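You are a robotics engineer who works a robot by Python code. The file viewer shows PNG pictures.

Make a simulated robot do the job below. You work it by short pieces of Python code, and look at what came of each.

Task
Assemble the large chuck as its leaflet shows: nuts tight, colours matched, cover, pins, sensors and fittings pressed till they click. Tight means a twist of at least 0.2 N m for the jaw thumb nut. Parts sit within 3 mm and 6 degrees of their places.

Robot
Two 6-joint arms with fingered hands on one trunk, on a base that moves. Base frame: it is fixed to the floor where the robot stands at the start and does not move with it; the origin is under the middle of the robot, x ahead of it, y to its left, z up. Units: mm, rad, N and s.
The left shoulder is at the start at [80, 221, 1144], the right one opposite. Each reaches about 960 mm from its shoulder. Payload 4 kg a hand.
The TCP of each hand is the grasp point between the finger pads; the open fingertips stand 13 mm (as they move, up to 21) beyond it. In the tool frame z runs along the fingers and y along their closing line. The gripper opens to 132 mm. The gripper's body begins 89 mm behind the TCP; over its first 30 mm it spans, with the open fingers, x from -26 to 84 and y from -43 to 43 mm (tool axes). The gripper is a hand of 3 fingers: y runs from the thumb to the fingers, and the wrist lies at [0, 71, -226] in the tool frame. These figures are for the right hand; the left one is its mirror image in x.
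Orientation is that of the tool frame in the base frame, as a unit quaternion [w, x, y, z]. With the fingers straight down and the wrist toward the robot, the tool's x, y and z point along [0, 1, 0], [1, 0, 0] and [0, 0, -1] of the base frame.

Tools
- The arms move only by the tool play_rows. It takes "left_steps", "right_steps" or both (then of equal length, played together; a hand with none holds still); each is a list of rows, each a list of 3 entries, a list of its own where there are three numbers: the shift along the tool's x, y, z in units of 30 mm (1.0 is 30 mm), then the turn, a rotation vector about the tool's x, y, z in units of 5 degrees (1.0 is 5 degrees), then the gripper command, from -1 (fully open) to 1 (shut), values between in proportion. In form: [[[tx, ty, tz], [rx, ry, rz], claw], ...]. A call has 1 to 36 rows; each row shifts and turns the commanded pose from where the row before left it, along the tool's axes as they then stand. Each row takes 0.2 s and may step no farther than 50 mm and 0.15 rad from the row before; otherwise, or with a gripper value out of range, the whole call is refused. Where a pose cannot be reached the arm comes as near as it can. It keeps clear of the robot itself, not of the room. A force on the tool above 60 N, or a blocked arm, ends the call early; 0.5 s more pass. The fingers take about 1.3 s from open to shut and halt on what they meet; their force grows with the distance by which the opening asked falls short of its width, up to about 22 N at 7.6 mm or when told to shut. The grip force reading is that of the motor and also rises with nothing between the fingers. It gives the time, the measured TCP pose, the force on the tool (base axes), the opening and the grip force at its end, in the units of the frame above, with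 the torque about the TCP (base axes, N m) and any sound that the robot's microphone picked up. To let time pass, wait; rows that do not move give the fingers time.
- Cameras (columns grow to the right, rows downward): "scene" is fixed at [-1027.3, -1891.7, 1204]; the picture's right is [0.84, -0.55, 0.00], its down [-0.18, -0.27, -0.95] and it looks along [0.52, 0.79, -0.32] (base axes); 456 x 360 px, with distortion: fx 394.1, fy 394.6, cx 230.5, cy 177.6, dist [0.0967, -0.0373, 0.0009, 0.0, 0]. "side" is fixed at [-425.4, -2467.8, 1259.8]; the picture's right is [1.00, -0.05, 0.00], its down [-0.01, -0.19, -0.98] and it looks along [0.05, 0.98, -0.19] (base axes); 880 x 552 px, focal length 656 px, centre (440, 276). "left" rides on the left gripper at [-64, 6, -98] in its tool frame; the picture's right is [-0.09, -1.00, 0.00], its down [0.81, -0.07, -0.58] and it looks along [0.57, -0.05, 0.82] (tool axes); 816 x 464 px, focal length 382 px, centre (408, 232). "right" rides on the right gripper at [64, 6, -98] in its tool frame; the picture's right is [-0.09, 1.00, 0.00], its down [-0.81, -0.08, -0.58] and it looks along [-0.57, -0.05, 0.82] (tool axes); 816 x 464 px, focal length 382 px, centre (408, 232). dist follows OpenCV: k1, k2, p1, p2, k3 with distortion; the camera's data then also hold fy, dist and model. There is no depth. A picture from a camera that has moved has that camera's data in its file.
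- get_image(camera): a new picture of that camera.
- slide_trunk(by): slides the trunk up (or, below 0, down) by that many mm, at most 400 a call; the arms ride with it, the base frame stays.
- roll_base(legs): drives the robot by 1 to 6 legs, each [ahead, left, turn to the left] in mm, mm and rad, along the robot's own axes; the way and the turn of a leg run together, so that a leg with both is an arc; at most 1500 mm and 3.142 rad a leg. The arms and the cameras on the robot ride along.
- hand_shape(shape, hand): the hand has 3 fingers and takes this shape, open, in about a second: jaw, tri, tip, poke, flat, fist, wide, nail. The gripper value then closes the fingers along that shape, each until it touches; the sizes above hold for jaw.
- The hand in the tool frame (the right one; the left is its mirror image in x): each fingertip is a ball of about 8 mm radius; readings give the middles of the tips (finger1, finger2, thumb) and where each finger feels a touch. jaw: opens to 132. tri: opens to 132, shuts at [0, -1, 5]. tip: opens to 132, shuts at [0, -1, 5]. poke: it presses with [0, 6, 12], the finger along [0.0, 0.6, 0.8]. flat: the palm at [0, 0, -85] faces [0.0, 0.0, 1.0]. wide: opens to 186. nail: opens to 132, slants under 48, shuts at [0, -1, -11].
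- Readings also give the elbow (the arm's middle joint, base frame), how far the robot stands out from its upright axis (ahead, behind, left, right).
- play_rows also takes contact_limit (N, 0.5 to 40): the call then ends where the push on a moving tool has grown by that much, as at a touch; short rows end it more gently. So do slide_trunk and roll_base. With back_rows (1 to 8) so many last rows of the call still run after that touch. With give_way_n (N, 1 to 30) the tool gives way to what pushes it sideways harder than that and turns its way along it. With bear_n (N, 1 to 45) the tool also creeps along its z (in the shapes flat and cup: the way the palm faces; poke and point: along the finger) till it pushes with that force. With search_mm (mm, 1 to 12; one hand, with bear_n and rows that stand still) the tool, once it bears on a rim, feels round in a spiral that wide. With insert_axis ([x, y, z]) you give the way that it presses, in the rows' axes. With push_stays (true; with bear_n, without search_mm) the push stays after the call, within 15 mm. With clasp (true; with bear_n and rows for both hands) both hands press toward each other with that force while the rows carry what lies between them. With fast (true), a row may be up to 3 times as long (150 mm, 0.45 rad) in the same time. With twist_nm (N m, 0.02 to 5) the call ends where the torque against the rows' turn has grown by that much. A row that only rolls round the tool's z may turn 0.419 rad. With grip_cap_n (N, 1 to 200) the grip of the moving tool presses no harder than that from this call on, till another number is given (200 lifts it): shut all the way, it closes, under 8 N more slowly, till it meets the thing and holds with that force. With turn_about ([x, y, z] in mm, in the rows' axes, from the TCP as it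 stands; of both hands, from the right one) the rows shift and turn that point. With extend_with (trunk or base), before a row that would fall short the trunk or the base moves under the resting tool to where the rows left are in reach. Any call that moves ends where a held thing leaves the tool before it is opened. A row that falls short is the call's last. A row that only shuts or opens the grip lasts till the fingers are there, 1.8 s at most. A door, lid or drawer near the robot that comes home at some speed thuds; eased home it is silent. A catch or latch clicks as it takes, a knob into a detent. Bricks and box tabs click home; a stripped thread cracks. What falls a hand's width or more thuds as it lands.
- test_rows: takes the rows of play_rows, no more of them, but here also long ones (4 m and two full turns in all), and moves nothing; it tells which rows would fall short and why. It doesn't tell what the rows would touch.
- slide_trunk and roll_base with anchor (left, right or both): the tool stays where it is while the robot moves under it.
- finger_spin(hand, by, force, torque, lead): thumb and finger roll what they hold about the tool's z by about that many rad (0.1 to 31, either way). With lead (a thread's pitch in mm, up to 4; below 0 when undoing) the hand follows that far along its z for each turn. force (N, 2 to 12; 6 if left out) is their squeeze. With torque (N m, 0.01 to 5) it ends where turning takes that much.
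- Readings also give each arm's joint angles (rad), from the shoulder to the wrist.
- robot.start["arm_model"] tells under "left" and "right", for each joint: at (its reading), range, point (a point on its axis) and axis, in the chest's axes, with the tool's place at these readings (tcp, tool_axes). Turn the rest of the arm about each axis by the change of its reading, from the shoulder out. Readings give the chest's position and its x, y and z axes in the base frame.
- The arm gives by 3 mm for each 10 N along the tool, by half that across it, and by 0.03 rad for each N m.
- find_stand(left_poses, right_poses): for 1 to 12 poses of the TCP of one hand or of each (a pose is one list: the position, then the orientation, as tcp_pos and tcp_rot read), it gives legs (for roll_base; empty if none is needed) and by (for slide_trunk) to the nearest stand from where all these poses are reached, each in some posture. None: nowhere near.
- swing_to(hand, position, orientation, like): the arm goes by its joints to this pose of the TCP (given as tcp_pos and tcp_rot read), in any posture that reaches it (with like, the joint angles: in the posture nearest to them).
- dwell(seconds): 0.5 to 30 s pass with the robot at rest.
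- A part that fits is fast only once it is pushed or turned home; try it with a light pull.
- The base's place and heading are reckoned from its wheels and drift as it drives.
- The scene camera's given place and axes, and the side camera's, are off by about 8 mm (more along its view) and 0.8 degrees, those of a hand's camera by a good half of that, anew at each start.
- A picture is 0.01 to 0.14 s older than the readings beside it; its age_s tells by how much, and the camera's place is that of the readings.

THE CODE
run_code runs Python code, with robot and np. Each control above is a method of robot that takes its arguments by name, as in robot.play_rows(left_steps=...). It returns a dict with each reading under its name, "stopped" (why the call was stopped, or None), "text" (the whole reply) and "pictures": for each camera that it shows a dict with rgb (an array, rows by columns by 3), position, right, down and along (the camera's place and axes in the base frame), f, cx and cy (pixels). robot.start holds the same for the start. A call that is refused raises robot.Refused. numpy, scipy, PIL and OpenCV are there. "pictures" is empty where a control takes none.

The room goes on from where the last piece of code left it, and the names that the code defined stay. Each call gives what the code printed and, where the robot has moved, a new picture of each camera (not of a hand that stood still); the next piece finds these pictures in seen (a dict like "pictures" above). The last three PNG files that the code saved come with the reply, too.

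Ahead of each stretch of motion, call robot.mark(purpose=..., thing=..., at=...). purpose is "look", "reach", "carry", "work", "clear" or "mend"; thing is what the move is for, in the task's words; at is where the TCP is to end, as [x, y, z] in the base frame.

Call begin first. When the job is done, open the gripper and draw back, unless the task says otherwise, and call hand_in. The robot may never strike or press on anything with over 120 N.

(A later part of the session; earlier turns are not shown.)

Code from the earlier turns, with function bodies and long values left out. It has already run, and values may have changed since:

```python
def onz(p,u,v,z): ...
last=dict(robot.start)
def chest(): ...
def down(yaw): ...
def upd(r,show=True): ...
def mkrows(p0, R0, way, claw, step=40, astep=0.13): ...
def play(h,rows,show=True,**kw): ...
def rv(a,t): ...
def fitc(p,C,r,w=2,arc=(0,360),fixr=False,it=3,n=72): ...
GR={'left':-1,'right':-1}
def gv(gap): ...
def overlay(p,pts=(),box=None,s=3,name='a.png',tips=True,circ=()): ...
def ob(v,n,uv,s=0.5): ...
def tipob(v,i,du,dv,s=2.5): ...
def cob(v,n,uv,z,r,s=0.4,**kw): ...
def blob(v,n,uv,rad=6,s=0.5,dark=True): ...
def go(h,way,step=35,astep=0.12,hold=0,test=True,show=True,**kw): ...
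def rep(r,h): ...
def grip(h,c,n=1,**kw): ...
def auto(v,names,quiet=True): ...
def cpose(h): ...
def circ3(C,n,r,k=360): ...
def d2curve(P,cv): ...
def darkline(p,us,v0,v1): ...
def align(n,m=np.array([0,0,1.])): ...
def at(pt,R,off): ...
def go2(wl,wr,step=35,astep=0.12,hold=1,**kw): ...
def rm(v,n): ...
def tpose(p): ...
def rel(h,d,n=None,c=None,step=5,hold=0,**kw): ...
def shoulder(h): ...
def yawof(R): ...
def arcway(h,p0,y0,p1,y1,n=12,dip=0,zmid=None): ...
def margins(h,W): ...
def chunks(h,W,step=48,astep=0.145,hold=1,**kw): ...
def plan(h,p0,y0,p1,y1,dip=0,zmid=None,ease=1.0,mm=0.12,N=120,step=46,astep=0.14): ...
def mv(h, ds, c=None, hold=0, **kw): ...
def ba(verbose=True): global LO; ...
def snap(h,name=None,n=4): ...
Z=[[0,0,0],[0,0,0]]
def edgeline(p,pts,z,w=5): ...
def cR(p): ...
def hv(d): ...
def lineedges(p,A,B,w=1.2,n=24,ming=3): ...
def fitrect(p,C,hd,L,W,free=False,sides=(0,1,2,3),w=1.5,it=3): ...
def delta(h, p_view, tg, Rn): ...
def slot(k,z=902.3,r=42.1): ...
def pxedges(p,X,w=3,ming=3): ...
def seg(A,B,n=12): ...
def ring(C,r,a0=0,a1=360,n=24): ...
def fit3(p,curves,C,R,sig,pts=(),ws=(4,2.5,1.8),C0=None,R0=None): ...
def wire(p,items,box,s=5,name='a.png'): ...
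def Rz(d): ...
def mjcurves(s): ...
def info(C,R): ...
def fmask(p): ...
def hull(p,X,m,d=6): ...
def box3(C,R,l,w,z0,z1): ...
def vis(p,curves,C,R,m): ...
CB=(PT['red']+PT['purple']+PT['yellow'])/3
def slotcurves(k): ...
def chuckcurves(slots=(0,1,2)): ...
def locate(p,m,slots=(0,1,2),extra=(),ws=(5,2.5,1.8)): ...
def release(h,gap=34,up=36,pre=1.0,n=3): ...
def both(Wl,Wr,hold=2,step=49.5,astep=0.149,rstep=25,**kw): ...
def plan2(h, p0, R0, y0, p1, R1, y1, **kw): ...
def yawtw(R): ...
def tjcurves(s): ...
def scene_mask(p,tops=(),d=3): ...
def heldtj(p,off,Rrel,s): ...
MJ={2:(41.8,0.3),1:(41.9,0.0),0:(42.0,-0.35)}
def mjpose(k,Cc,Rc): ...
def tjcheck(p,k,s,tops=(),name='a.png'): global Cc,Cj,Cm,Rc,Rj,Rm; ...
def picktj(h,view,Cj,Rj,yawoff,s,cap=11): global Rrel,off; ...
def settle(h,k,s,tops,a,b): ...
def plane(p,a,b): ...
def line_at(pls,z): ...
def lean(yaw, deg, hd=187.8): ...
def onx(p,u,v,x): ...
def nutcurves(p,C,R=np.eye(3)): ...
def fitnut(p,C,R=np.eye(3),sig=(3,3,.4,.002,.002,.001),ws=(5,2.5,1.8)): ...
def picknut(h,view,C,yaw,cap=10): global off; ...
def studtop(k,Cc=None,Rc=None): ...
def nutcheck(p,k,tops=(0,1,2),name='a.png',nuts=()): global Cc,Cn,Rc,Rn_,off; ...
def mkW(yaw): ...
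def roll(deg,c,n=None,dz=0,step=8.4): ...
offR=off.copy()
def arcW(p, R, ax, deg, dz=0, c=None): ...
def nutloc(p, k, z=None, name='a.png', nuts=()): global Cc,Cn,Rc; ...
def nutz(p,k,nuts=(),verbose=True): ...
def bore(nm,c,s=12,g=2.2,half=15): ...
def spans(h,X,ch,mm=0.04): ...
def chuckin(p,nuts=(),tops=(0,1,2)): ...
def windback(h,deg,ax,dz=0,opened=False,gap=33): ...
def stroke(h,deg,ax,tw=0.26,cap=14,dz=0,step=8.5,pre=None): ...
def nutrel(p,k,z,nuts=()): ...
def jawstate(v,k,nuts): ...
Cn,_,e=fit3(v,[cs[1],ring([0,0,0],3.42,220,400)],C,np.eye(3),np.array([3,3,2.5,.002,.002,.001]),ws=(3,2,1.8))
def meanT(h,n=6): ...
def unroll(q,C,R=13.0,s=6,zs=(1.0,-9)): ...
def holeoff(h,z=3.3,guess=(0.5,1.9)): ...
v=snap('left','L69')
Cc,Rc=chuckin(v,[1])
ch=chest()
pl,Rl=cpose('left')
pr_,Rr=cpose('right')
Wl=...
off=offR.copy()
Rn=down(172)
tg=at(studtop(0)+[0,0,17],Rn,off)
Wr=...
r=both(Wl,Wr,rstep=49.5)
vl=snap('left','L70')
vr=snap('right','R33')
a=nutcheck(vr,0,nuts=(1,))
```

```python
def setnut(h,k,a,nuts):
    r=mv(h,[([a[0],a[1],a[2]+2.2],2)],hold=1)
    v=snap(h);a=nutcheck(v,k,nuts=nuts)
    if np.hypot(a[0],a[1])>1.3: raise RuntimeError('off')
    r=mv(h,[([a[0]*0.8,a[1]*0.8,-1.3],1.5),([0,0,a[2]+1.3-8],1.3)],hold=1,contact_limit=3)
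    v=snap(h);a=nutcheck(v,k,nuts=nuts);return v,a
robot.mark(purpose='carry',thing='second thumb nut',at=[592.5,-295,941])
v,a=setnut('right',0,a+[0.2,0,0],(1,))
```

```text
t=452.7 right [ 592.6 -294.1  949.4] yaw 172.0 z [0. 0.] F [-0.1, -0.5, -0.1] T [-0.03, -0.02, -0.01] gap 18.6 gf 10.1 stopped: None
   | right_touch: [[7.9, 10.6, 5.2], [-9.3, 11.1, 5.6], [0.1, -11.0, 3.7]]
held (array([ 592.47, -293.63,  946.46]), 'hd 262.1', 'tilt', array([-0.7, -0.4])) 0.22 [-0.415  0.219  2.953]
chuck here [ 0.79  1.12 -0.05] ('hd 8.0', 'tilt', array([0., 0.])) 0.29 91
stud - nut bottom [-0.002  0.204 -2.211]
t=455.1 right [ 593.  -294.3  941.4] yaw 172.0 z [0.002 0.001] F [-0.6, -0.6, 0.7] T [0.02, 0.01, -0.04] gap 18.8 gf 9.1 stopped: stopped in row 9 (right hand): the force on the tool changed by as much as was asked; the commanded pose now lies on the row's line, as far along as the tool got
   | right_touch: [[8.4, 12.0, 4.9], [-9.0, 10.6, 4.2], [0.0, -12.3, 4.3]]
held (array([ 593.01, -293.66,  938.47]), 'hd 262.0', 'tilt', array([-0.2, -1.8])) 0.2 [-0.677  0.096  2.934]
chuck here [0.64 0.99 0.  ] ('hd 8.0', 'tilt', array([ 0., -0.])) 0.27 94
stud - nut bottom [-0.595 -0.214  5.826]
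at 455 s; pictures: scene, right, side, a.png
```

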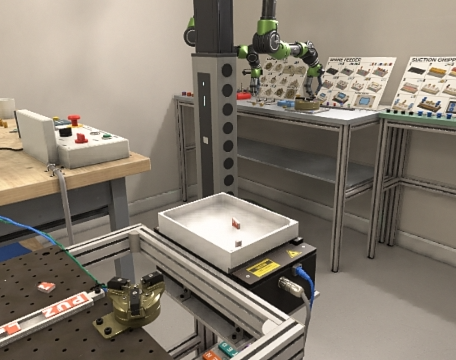

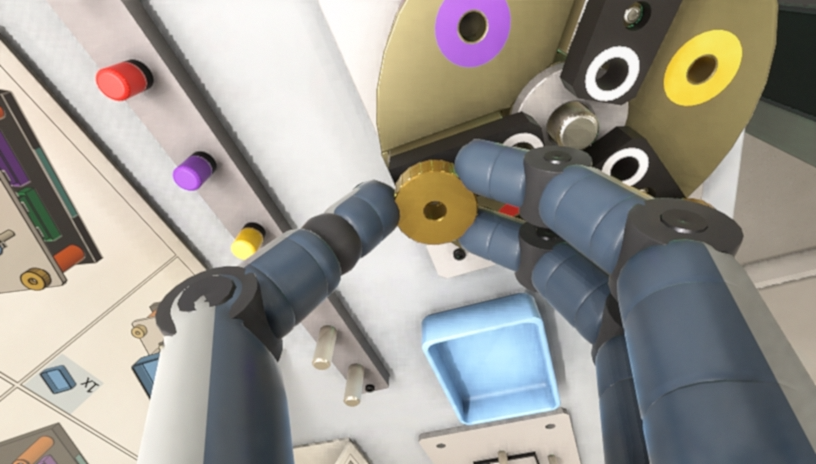

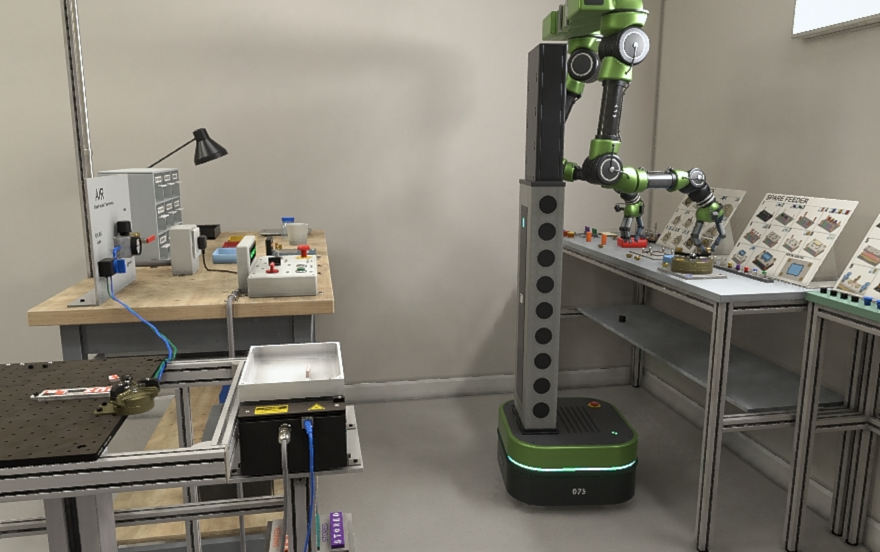

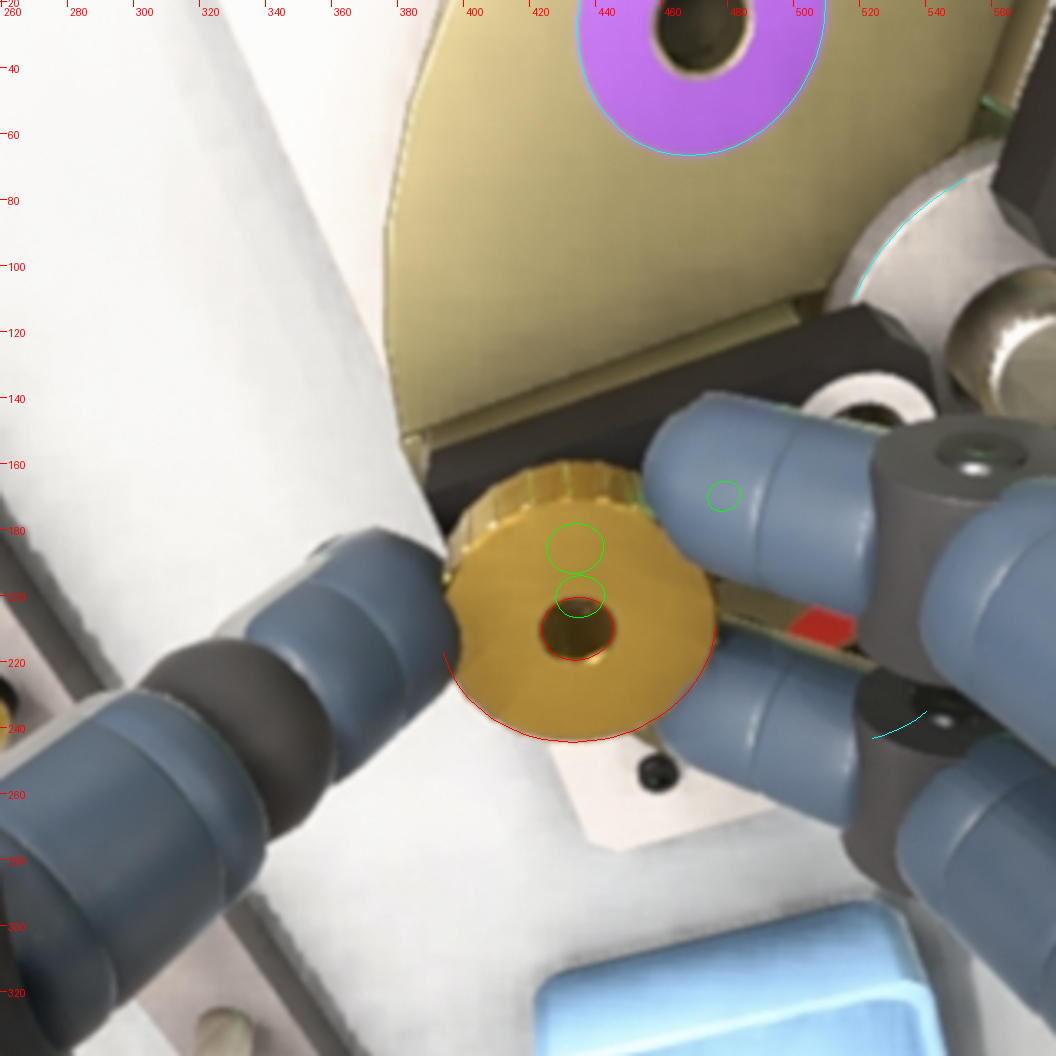

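```python
robot.mark(purpose='work',thing='second thumb nut (start the thread)',at=[592.5,-294.5,941])
r=play('right',[Z+[1]]+roll(95,1),turn_about=[-0.5,0.2,0],twist_nm=0.22,bear_n=2.5)
vr=snap('right','R34');d,o=nutrel(vr,0,6,nuts=(1,))
C,_,e=fitnut(vl,onz(vl,430.7,117,862.3));print(C,e,'bore r',fitc(vl,C,3.4,w=1)['r'],'outer',fitc(vl,C,13,w=1)['r'])
C2=onz(vl,375,222,862.3);print(C2,'other bore r',fitc(vl,C2,4.3,w=1.2)['r'])
assert abs(fitc(vl,C,3.4,w=1)['r']-3.4)<0.25
robot.mark(purpose='reach',thing='third thumb nut',at=[446,53,865])
v=picknut('left',vl,C,215);offL=off.copy()
```

```text
t=458.2 right [ 591.3 -293.5  940.1] yaw 77.1 z [-0.003  0.002] F [-1.7, 0.3, 1.4] T [0.02, 0.0, 0.03] gap 18.8 gf 10.1 stopped: None
   | right_touch: [[7.7, 11.7, 5.2], [-8.1, 10.9, 3.6], [-0.1, -11.7, 3.6]]
   nut [1.89 0.18 5.24] 0.18 tool [-0.55  0.2   2.61]
[443.522  52.152 862.243] 0.31 bore r 3.5476952243850066 outer 12.81804907966856
[458.288  -5.652 862.3  ] other bore r 4.4870079411541335
t=462.1 left [445.1  54.8 864.1] yaw 215.1 z [-0.002  0.005] F [-0.5, -0.6, 1.7] T [0.0, 0.04, 0.02] gap 34.2 gf 0.2 stopped: stopped in row 11 (left hand): the force on the tool changed by as much as was asked; the commanded pose now lies on the row's line, as far along as the tool got
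   | left_touch: [-, [12.0, 25.1, 15.4], [1.1, -28.3, 15.1]]
[443.171  51.528 862.194] 0.39 [-0.134  1.845  2.328]
t=463.8 left [444.8  55.1 864.5] yaw 215.1 z [-0.002  0.005] F [-0.2, 0.5, 1.0] T [-0.01, -0.03, 0.0] gap 21.3 gf 10.0 stopped: None
   | left_touch: [[-7.8, 14.0, 4.9], [7.3, 11.9, 4.2], [1.2, -10.8, 3.6]]
[[-12.3, 17.0, 4.6], [12.0, 17.0, 4.1], [0.3, -17.2, 2.8]]
(array([442.81,  50.41, 862.15]), 'hd 360.0', 'tilt', array([-0.2, -0.2])) 0.39 [0.964 2.666 2.764]
at 464 s; pictures: scene, right, left, side, a.png
```

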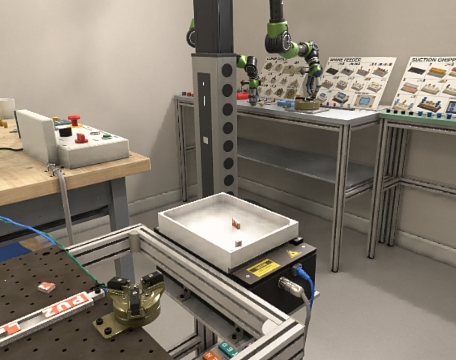

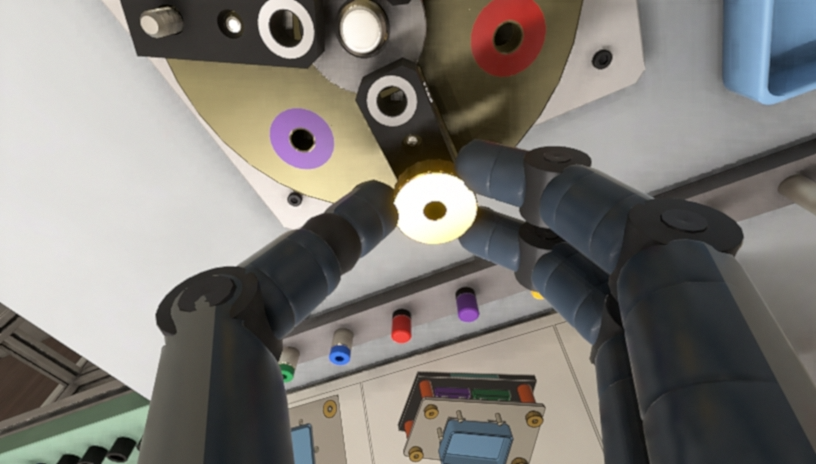

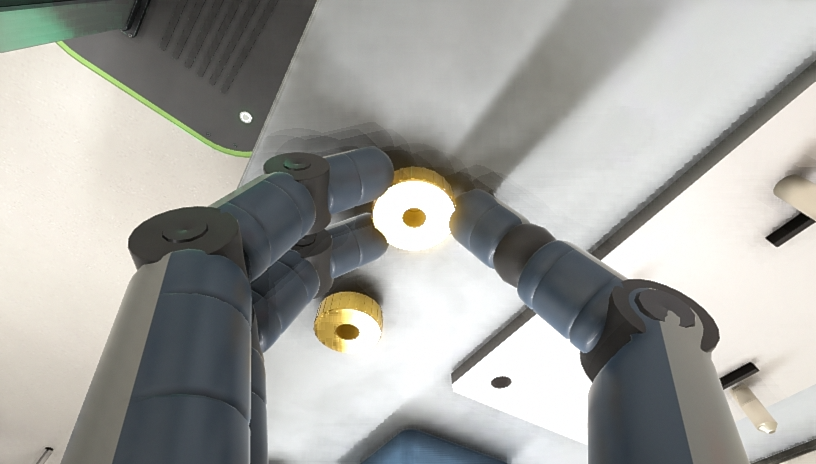

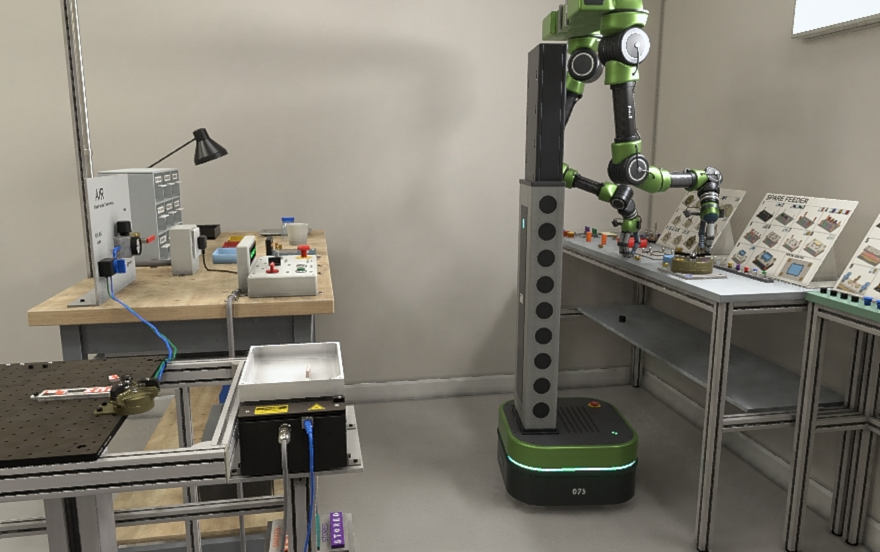

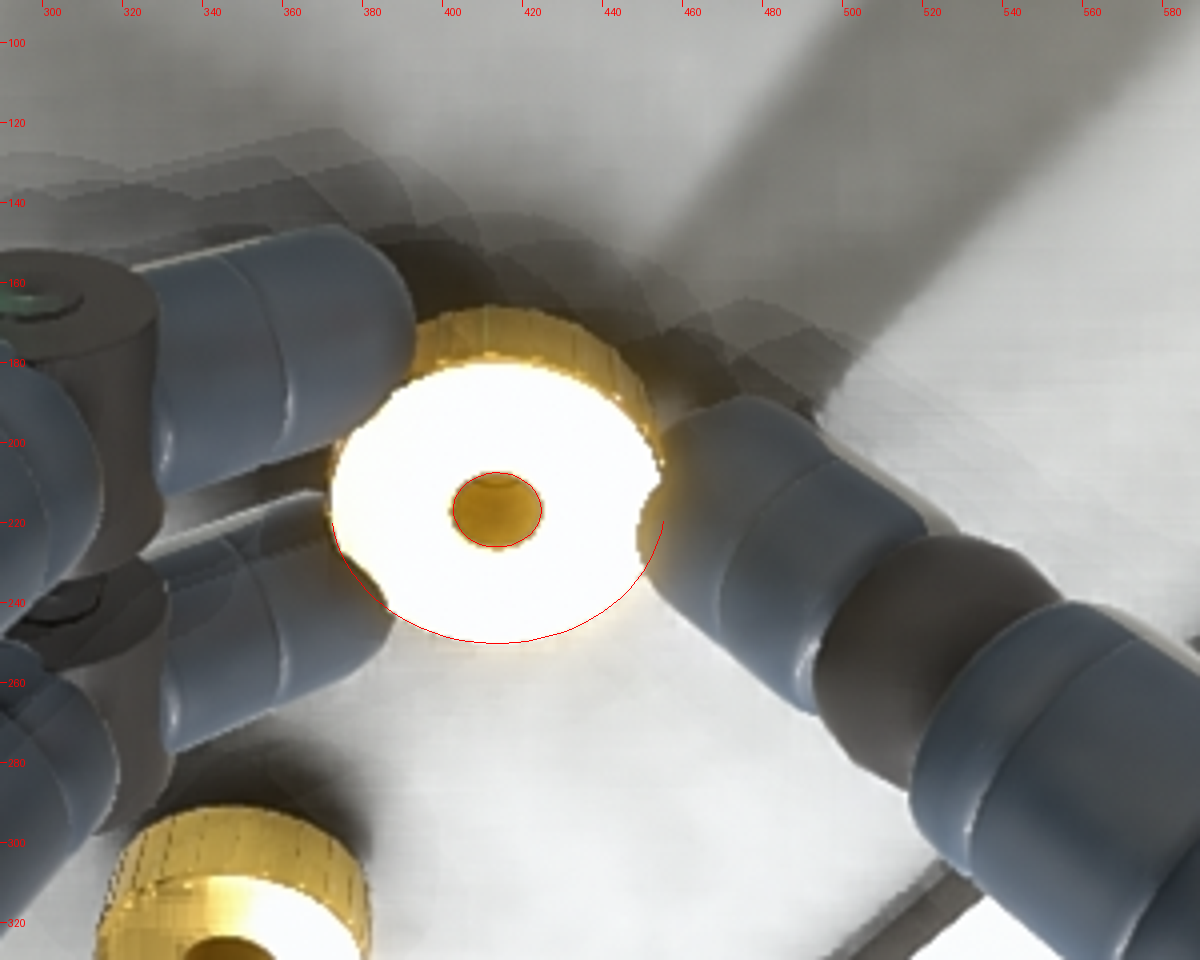

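```python
robot.mark(purpose='clear',thing='second thumb nut',at=[591,-293,978])
r=release('right',gap=34,up=36,pre=0.5)
vr=snap('right','R35');d,o=nutrel(vr,0,6,nuts=(1,));Cc,Rc,Rk=jawstate(vr,0,[0,1])
pl,Rl=cpose('left');pr_,Rr=cpose('right')
Wr=plan('right',pr_,77,np.array([440,-715,960.]),50,zmid=975)
off=offL.copy();Rn=down(235);tg=at(studtop(2)+[0,0,17],Rn,off)
Wl=[(pl+[0,0,8],None,None,4),(pl+[0,0,45],None,None,19)]+[(pl+[0,0,45]+(tg-pl-[0,0,45])*s+[-25*np.sin(np.pi*s),0,38*np.sin(np.pi*s**1.1)+8*s*(s<0.99)],down(215+20*s),None) for s in np.linspace(0,1,14)[1:]]
print(margins('left',[(w[0],w[1] if w[1] is not None else Rl) for w in Wl]));print(np.array([w[0] for w in Wl]).round())
rl=mkrows(pl,Rl,Wl,1,49.5,0.149);rr=mkrows(pr_,Rr,Wr,GR['right'],49.5,0.149)
rl2=rl+[[[0,0,14/30],[0,0,0],1]]+roll(100,1,step=25)+roll(-305,1,step=25);rr2=rr+[Z+[GR['right']]]*(len(rl2)-len(rr));print(len(rl),len(rr),len(rl2))
print(robot.test_rows(left_steps=rl2[:36],right_steps=rr2[:36])['text'])
```

```text
t=466.4 right [ 592.8 -294.1  975.9] yaw 77.1 z [0.    0.002] F [0.5, 0.2, 0.1] T [0.02, 0.0, -0.02] gap 34.1 gf 0.1 stopped: None
   nut [1.08 0.22 5.24] 0.17 tool [ 0.95 -0.26 38.91]
pin hole [19.91  0.32 20.  ] r 7.57 4.53
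tilt max 9.0 min margin 0.12 n 12
[0.63, 0.59, 0.62, 0.62, 0.49, 0.39, 0.3, 0.23, 0.18, 0.15, 0.13, 0.13, 0.14, 0.17, 0.25]
[[ 445.   55.  872.]
 [ 445.   55.  909.]
 [ 445.   24.  920.]
 [ 446.   -6.  932.]
 [ 447.  -37.  943.]
 [ 449.  -68.  954.]
 [ 452.  -99.  963.]
 [ 457. -129.  970.]
 [ 463. -160.  975.]
 [ 470. -191.  977.]
 [ 479. -222.  977.]
 [ 489. -253.  975.]
 [ 500. -283.  971.]
 [ 512. -314.  966.]
 [ 524. -345.  952.]]
17 12 35
every row is in reach
left fingertips at the last pose, as now bent (base frame): [[539.0, -331.0, 935.0], [515.0, -327.0, 936.0], [521.0, -362.0, 937.0]]
right fingertips at the last pose, as now bent (base frame): [[447.0, -688.0, 955.0], [465.0, -703.0, 955.0], [423.0, -735.0, 956.0]]
at 466 s; pictures: scene, right, side
```

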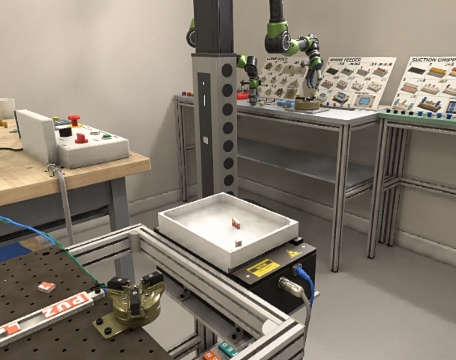

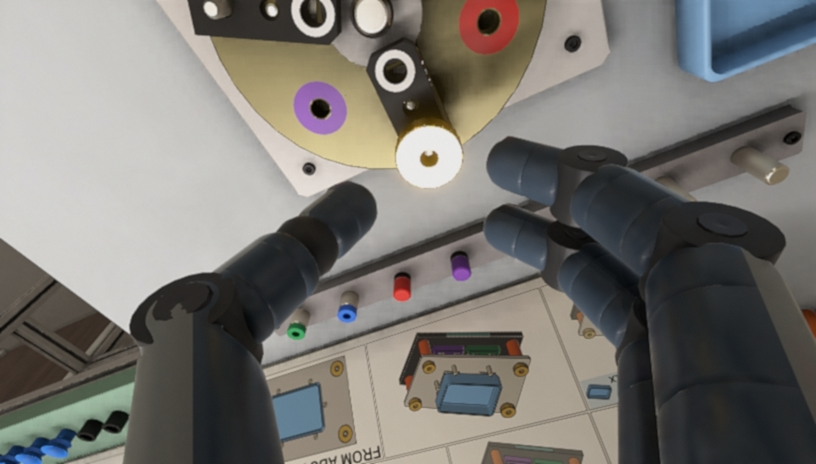

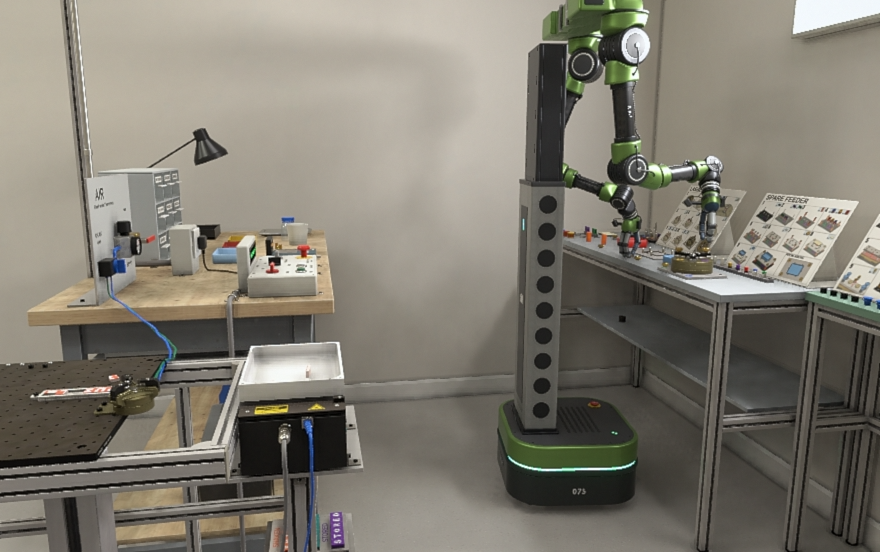

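```python
robot.mark(purpose='carry',thing='third thumb nut (right hand draws aside)',at=tg.round().tolist())
r=both(Wl,Wr,rstep=49.5)
v=snap('left','L71');a=nutcheck(v,2,nuts=(0,1))
```

```text
19 rows
t=470.5 left [ 526.  -347.1  953.3] yaw 234.9 z [-0.002 -0.004] F [0.0, 0.3, -0.1] T [-0.01, -0.02, 0.03] gap 20.9 gf 9.6 stopped: None
   | left_touch: [[-8.8, 12.9, 5.1], [8.1, 11.9, 3.9], [1.4, -10.0, 3.1]]
t=470.5 right [ 439.9 -715.1  961.4] yaw 50.3 z [-0.006  0.002] F [0.6, -0.1, 0.8] T [0.0, 0.01, -0.01] gap 34.1 gf 0.1 stopped: None
held (array([ 524.7 , -352.38,  950.89]), 'hd 324.9', 'tilt', array([ 0.7, -0.1])) 0.33 [0.921 2.87  2.855]
chuck here [-0.03 -1.89 -0.12] ('hd 7.9', 'tilt', array([-0., -0.])) 0.18 122
stud - nut bottom [-1.054  2.951 -6.721]
at 471 s; pictures: scene, right, left, side, a.png
```

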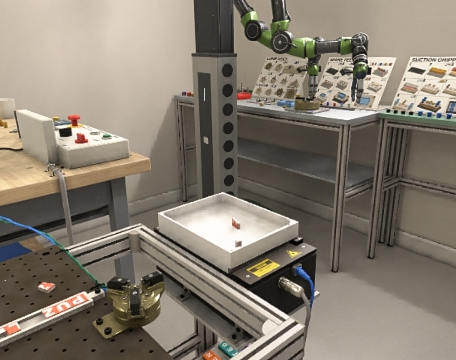

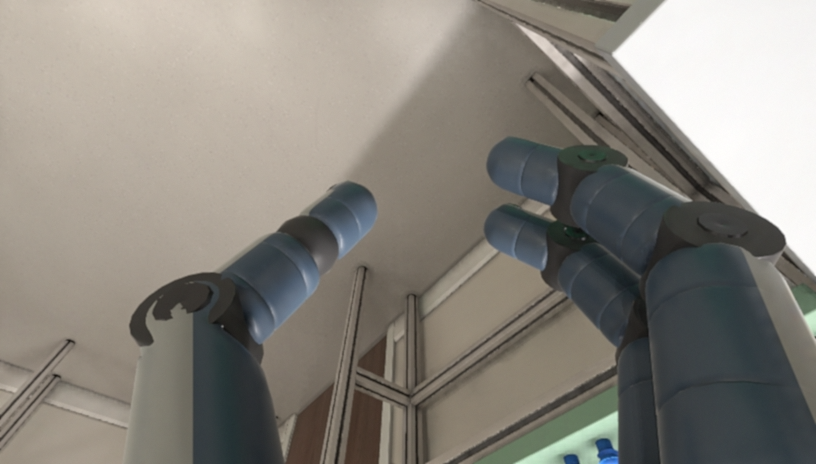

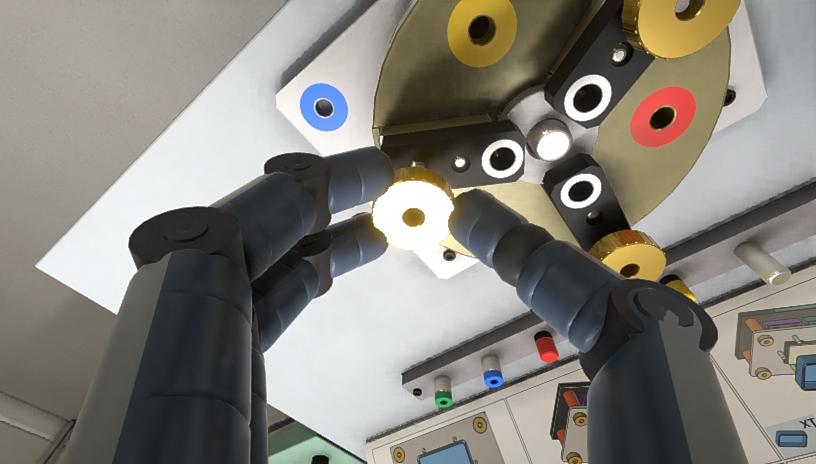

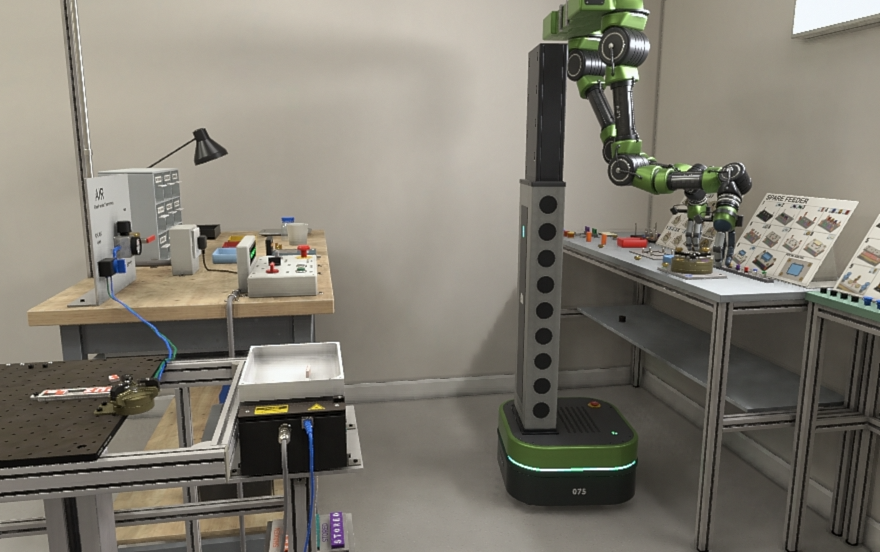

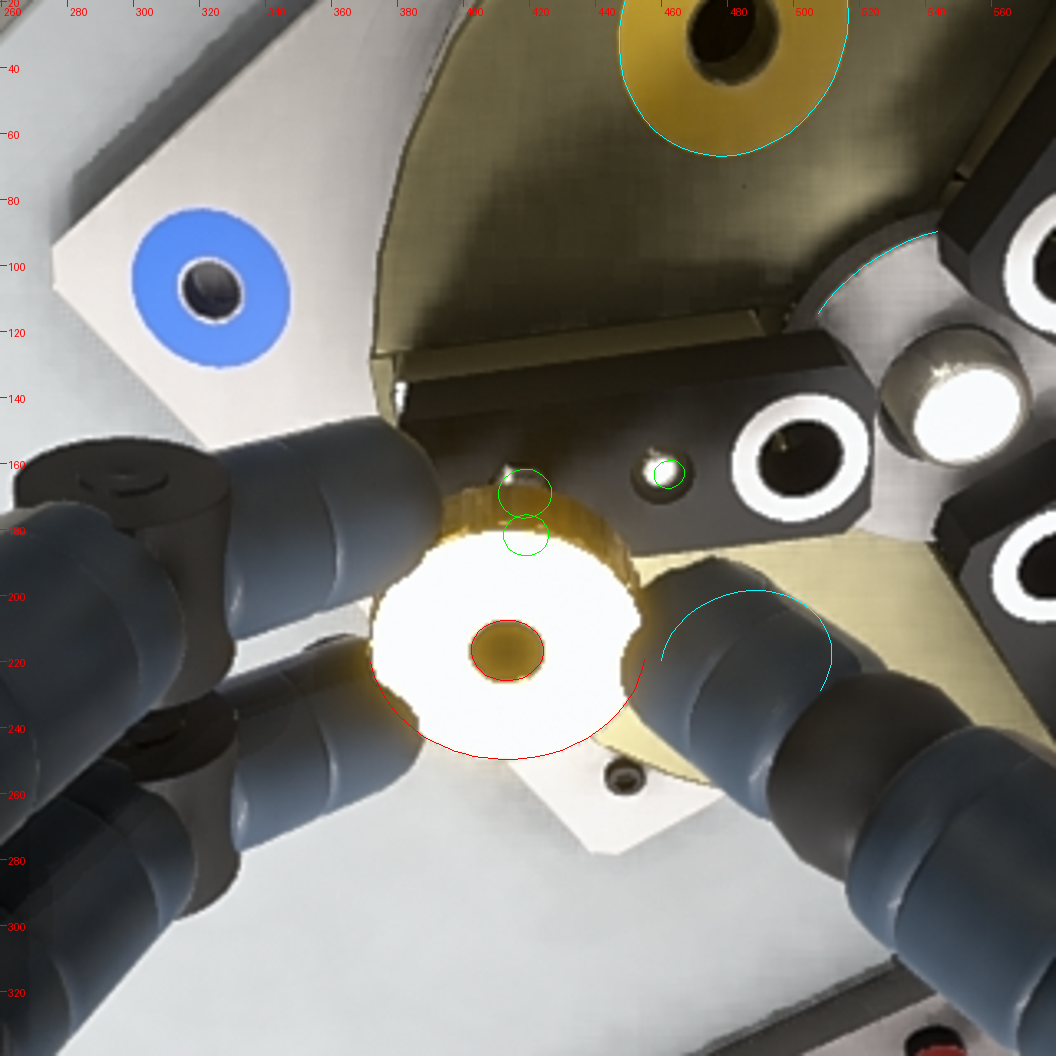

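```python
MJ[2]=(42.3,0.3);MJ[0]=(42.8,-0.3);a=nutcheck(v,2,nuts=(0,1))
robot.mark(purpose='carry',thing='third thumb nut',at=[524.5,-344.5,941])
v,a=setnut('left',2,a,(0,1))
assert a[2]>4.5
robot.mark(purpose='work',thing='third thumb nut (screw on)',at=[524.5,-344.5,940])
t,R=tpose(v);AX=(R.T@(Cn-t))*[1,1,0];print(AX)
r=play('left',[Z+[1]]+roll(100,1),turn_about=AX.tolist(),twist_nm=0.22,bear_n=2.5)
v=snap('left','L72');d,o=nutrel(v,2,6,nuts=(0,1));turned=100
```

```text
held (array([ 524.7 , -352.38,  950.89]), 'hd 324.9', 'tilt', array([ 0.7, -0.1])) 0.33 [0.921 2.87  2.855]
chuck here [-0.03 -1.89 -0.12] ('hd 7.9', 'tilt', array([-0., -0.])) 0.18 122
stud - nut bottom [-1.242  2.487 -6.721]
t=472.2 left [ 523.9 -342.7  949.4] yaw 234.9 z [-0.001 -0.002] F [-0.4, 0.0, -0.1] T [0.0, 0.02, 0.02] gap 20.9 gf 9.8 stopped: None
   | left_touch: [[-7.6, 13.2, 4.4], [7.9, 11.9, 3.4], [1.4, -9.1, 3.1]]
held (array([ 522.68, -347.9 ,  946.99]), 'hd 324.9', 'tilt', array([ 0.6, -0.3])) 0.31 [0.919 2.859 2.855]
chuck here [-0.03 -0.57  0.3 ] ('hd 7.9', 'tilt', array([ 0., -0.])) 0.11 112
stud - nut bottom [ 0.746 -0.715 -2.391]
t=474.8 left [ 524.5 -343.9  941.2] yaw 235.0 z [-0.001 -0.005] F [-0.5, 0.5, 1.1] T [0.0, -0.02, 0.02] gap 20.7 gf 10.2 stopped: stopped in row 10 (left hand): the force on the tool changed by as much as was asked; the commanded pose now lies on the row's line, as far along as the tool got
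   | left_touch: [[-7.2, 12.1, 4.5], [7.6, 11.7, 3.5], [1.1, -11.3, 3.3]]
held (array([ 523.51, -349.11,  938.86]), 'hd 325.0', 'tilt', array([0.3, 0.4])) 0.36 [1.139 2.648 2.824]
chuck here [-0.09 -1.15  0.07] ('hd 7.9', 'tilt', array([ 0., -0.])) 0.19 120
stud - nut bottom [-0.168  0.05   5.504]
[1.139 2.648 0.   ]
t=478.0 left [ 526.6 -347.5  939.7] yaw 135.1 z [-0.    -0.008] F [-0.3, 0.2, 2.7] T [0.05, 0.04, 0.02] gap 21.0 gf 10.2 stopped: None
   | left_touch: [[-7.2, 13.0, 4.5], [8.8, 12.6, 5.3], [0.9, -10.4, 2.7]]
   nut [-0.49 -0.05  6.64] 0.2 tool [0.61 3.01 1.62]
at 478 s; pictures: scene, left, side, a.png
```

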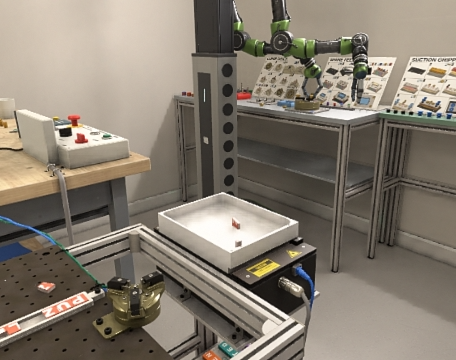

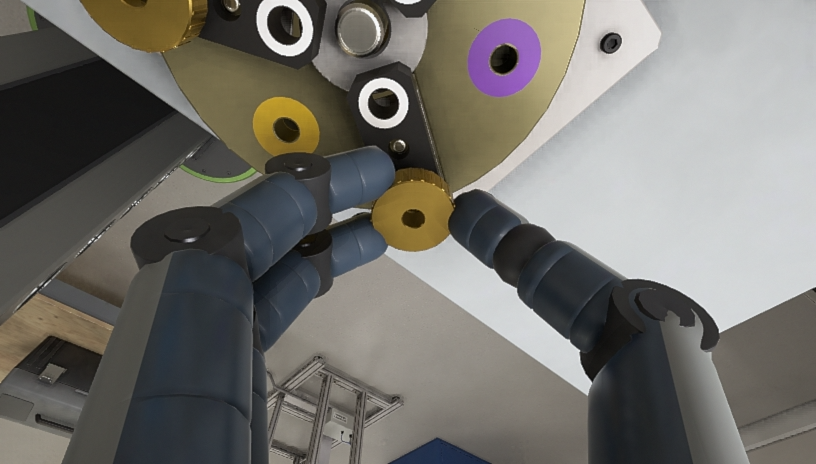

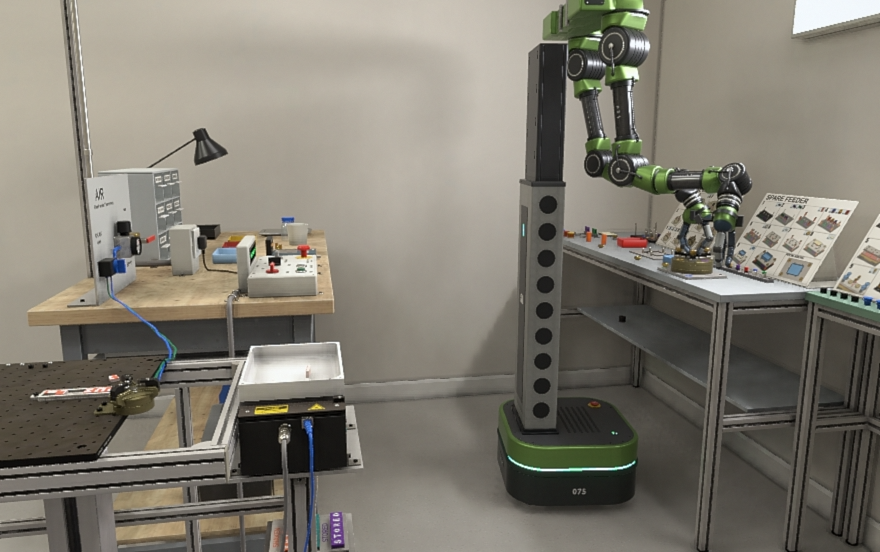

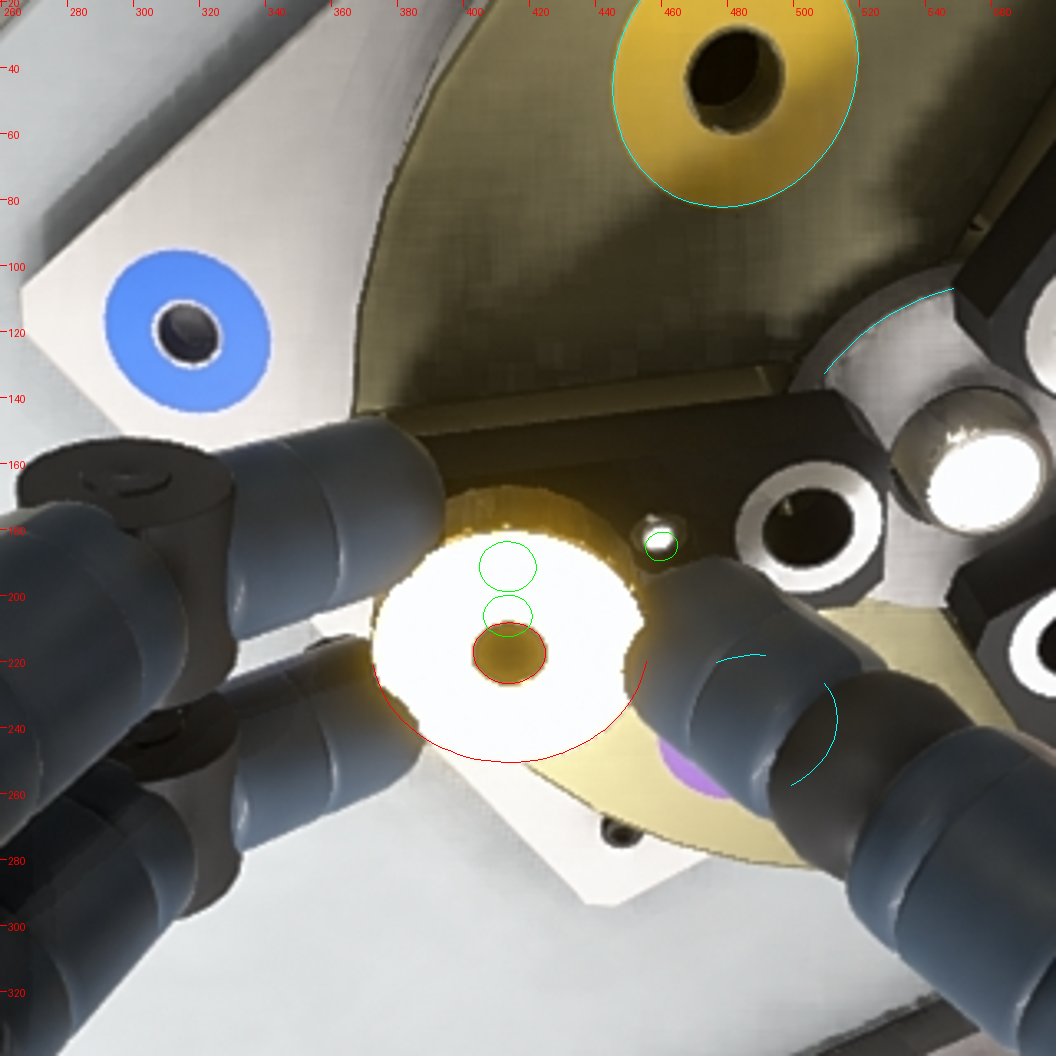

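```python
def rundown(h,k,n,nuts,o,zz,hi=440,lo=136,cap=12,tw=0.17,first_open=False):
    tot=0
    for i in range(n):
        if not(first_open and i==0):
            y=yawof(cpose(h)[1]);y=y if y>100 else y+360
            r=windback(h,hi-y,[o[0]*0.5+0.4,o[1]*0.5+1.1,0],dz=-0.5 if GR[h]==1 and o[2]<2.5 else 0)
            v=snap(h);d,o=nutrel(v,k,zz,nuts);zz=d[2]
        e=np.array([o[0]-0.9,o[1]-2.2,o[2]-3.3]);assert np.abs(e).max()<3.5
        pre=np.clip(e,-2,2)*[0.7,0.7,0.8];pre[2]=max(pre[2],-0.5)
        r=stroke(h,hi-lo,[0.9,2.2,0],dz=0.6,pre=pre,cap=cap,tw=tw);tot+=r['turned'];o=np.array([0.9,2.2,3.3]);zz-=0.8
        if r['stopped']: break
    return tot,zz,r
robot.mark(purpose='work',thing='third thumb nut (screw on)',at=[525,-346,938])
tot,zz,r=rundown('left',2,4,(0,1),o,6);turned+=tot;print(turned,zz)
v=snap('left','L73');overlay(v,box=(300,80,560,330),s=4,name='a.png',tips=False)
```

```text
t=483.2 left [ 524.1 -349.3  939. ] yaw 79.9 z [-0.001 -0.011] F [-0.7, 0.2, 0.3] T [0.03, -0.03, -0.03] gap 33.2 gf 0.1 stopped: None
   nut [-0.69  0.23  6.43] 0.29 tool [1.08 3.65 0.97]
t=485.2 left [ 523.8 -347.   939. ] yaw 79.9 z [ 0.   -0.01] F [0.0, -1.2, -0.1] T [0.03, 0.02, -0.02] gap 19.3 gf 8.8 stopped: None
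   | left_touch: [[-6.9, 12.1, 4.8], [8.2, 13.5, 5.4], [1.5, -9.3, 3.1]]
   tips [[-12.3, 17.4, 4.6], [11.3, 18.3, 3.7], [0.5, -17.3, 3.6]]
t=493.4 left [ 525.9 -345.7  939. ] yaw 136.4 z [ 0.001 -0.004] F [0.6, 1.4, -0.6] T [-0.02, -0.03, 0.01] gap 19.4 gf 8.5 stopped: None
   | left_touch: [[-6.4, 12.9, 4.5], [8.3, 13.3, 5.2], [1.9, -10.2, 4.1]]
turned 303.5 dz -0.17
t=499.4 left [ 522.5 -347.2  939.2] yaw 79.9 z [-0.001 -0.015] F [0.0, 0.2, -0.6] T [0.0, 0.05, -0.01] gap 33.5 gf 0.1 stopped: None
   nut [-0.82  0.29  5.56] 0.2 tool [0.85 2.23 2.39]
t=502.2 left [ 522.6 -347.3  939.1] yaw 79.9 z [-0.001 -0.014] F [0.4, 0.5, -0.3] T [-0.01, -0.03, 0.03] gap 17.6 gf 11.8 stopped: None
   | left_touch: [[-7.6, 12.0, 4.5], [8.2, 12.1, 4.5], [-0.2, -10.6, 4.2]]
   tips [[-13.0, 16.8, 5.4], [12.0, 17.2, 4.9], [-0.5, -17.0, 2.9]]
t=510.0 left [ 526.9 -346.   940.5] yaw 136.2 z [ 0.003 -0.006] F [0.7, 0.8, 0.0] T [0.05, -0.02, 0.0] gap 17.1 gf 11.9 stopped: None
   | left_touch: [[-6.9, 12.5, 5.1], [8.2, 12.7, 4.7], [0.6, -10.0, 3.9]]
turned 303.6 dz 1.5
t=516.0 left [ 524.1 -347.7  939.9] yaw 79.5 z [-0.    -0.013] F [0.2, 0.1, 0.0] T [0.01, 0.03, 0.03] gap 32.3 gf 0.1 stopped: None
   nut [-0.73  0.37  4.72] 0.2 tool [0.96 2.18 3.61]
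t=517.9 left [ 523.9 -347.7  939.8] yaw 79.5 z [-0.    -0.012] F [0.3, 0.2, 0.0] T [0.03, -0.01, -0.06] gap 17.0 gf 8.0 stopped: None
   | left_touch: [[-6.9, 11.4, 5.7], [7.7, 12.2, 6.1], [-0.2, -11.6, 4.3]]
   tips [[-11.7, 17.3, 4.7], [12.2, 17.3, 5.3], [-0.3, -16.5, 3.9]]
t=526.4 left [ 525.3 -345.8  939.7] yaw 136.3 z [ 0.004 -0.009] F [0.0, -0.4, -0.7] T [-0.01, 0.03, 0.03] gap 17.3 gf 8.4 stopped: None
   | left_touch: [[-6.4, 11.7, 5.4], [7.2, 11.8, 4.6], [1.8, -11.2, 4.2]]
turned 303.2 dz -0.43
t=531.8 left [ 524.6 -348.7  939.4] yaw 79.6 z [ 0.003 -0.009] F [-1.2, 0.7, 0.0] T [-0.03, 0.02, -0.01] gap 33.7 gf 0.1 stopped: None
   nut [-0.62  0.54  3.87] 0.2 tool [1.29 2.9  4.05]
t=534.1 left [ 523.6 -347.9  939.2] yaw 79.5 z [ 0.003 -0.006] F [0.5, -0.5, -0.2] T [0.04, -0.04, 0.01] gap 18.4 gf 12.3 stopped: None
   | left_touch: [[-7.4, 12.4, 5.2], [7.7, 11.5, 4.8], [0.0, -10.1, 2.4]]
   tips [[-12.1, 15.7, 5.1], [12.3, 16.4, 4.6], [0.3, -16.6, 3.4]]
t=542.2 left [ 525.6 -345.7  939.4] yaw 136.0 z [-0.001 -0.005] F [0.1, 0.4, 0.5] T [0.02, 0.03, 0.03] gap 18.5 gf 11.7 stopped: None
   | left_touch: [[-6.4, 12.5, 4.7], [7.8, 12.2, 4.9], [0.6, -11.2, 2.7]]
turned 303.6 dz 0.06
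1313.9156082065274 3.0676055510101152
at 542 s; pictures: scene, side, a.png
```

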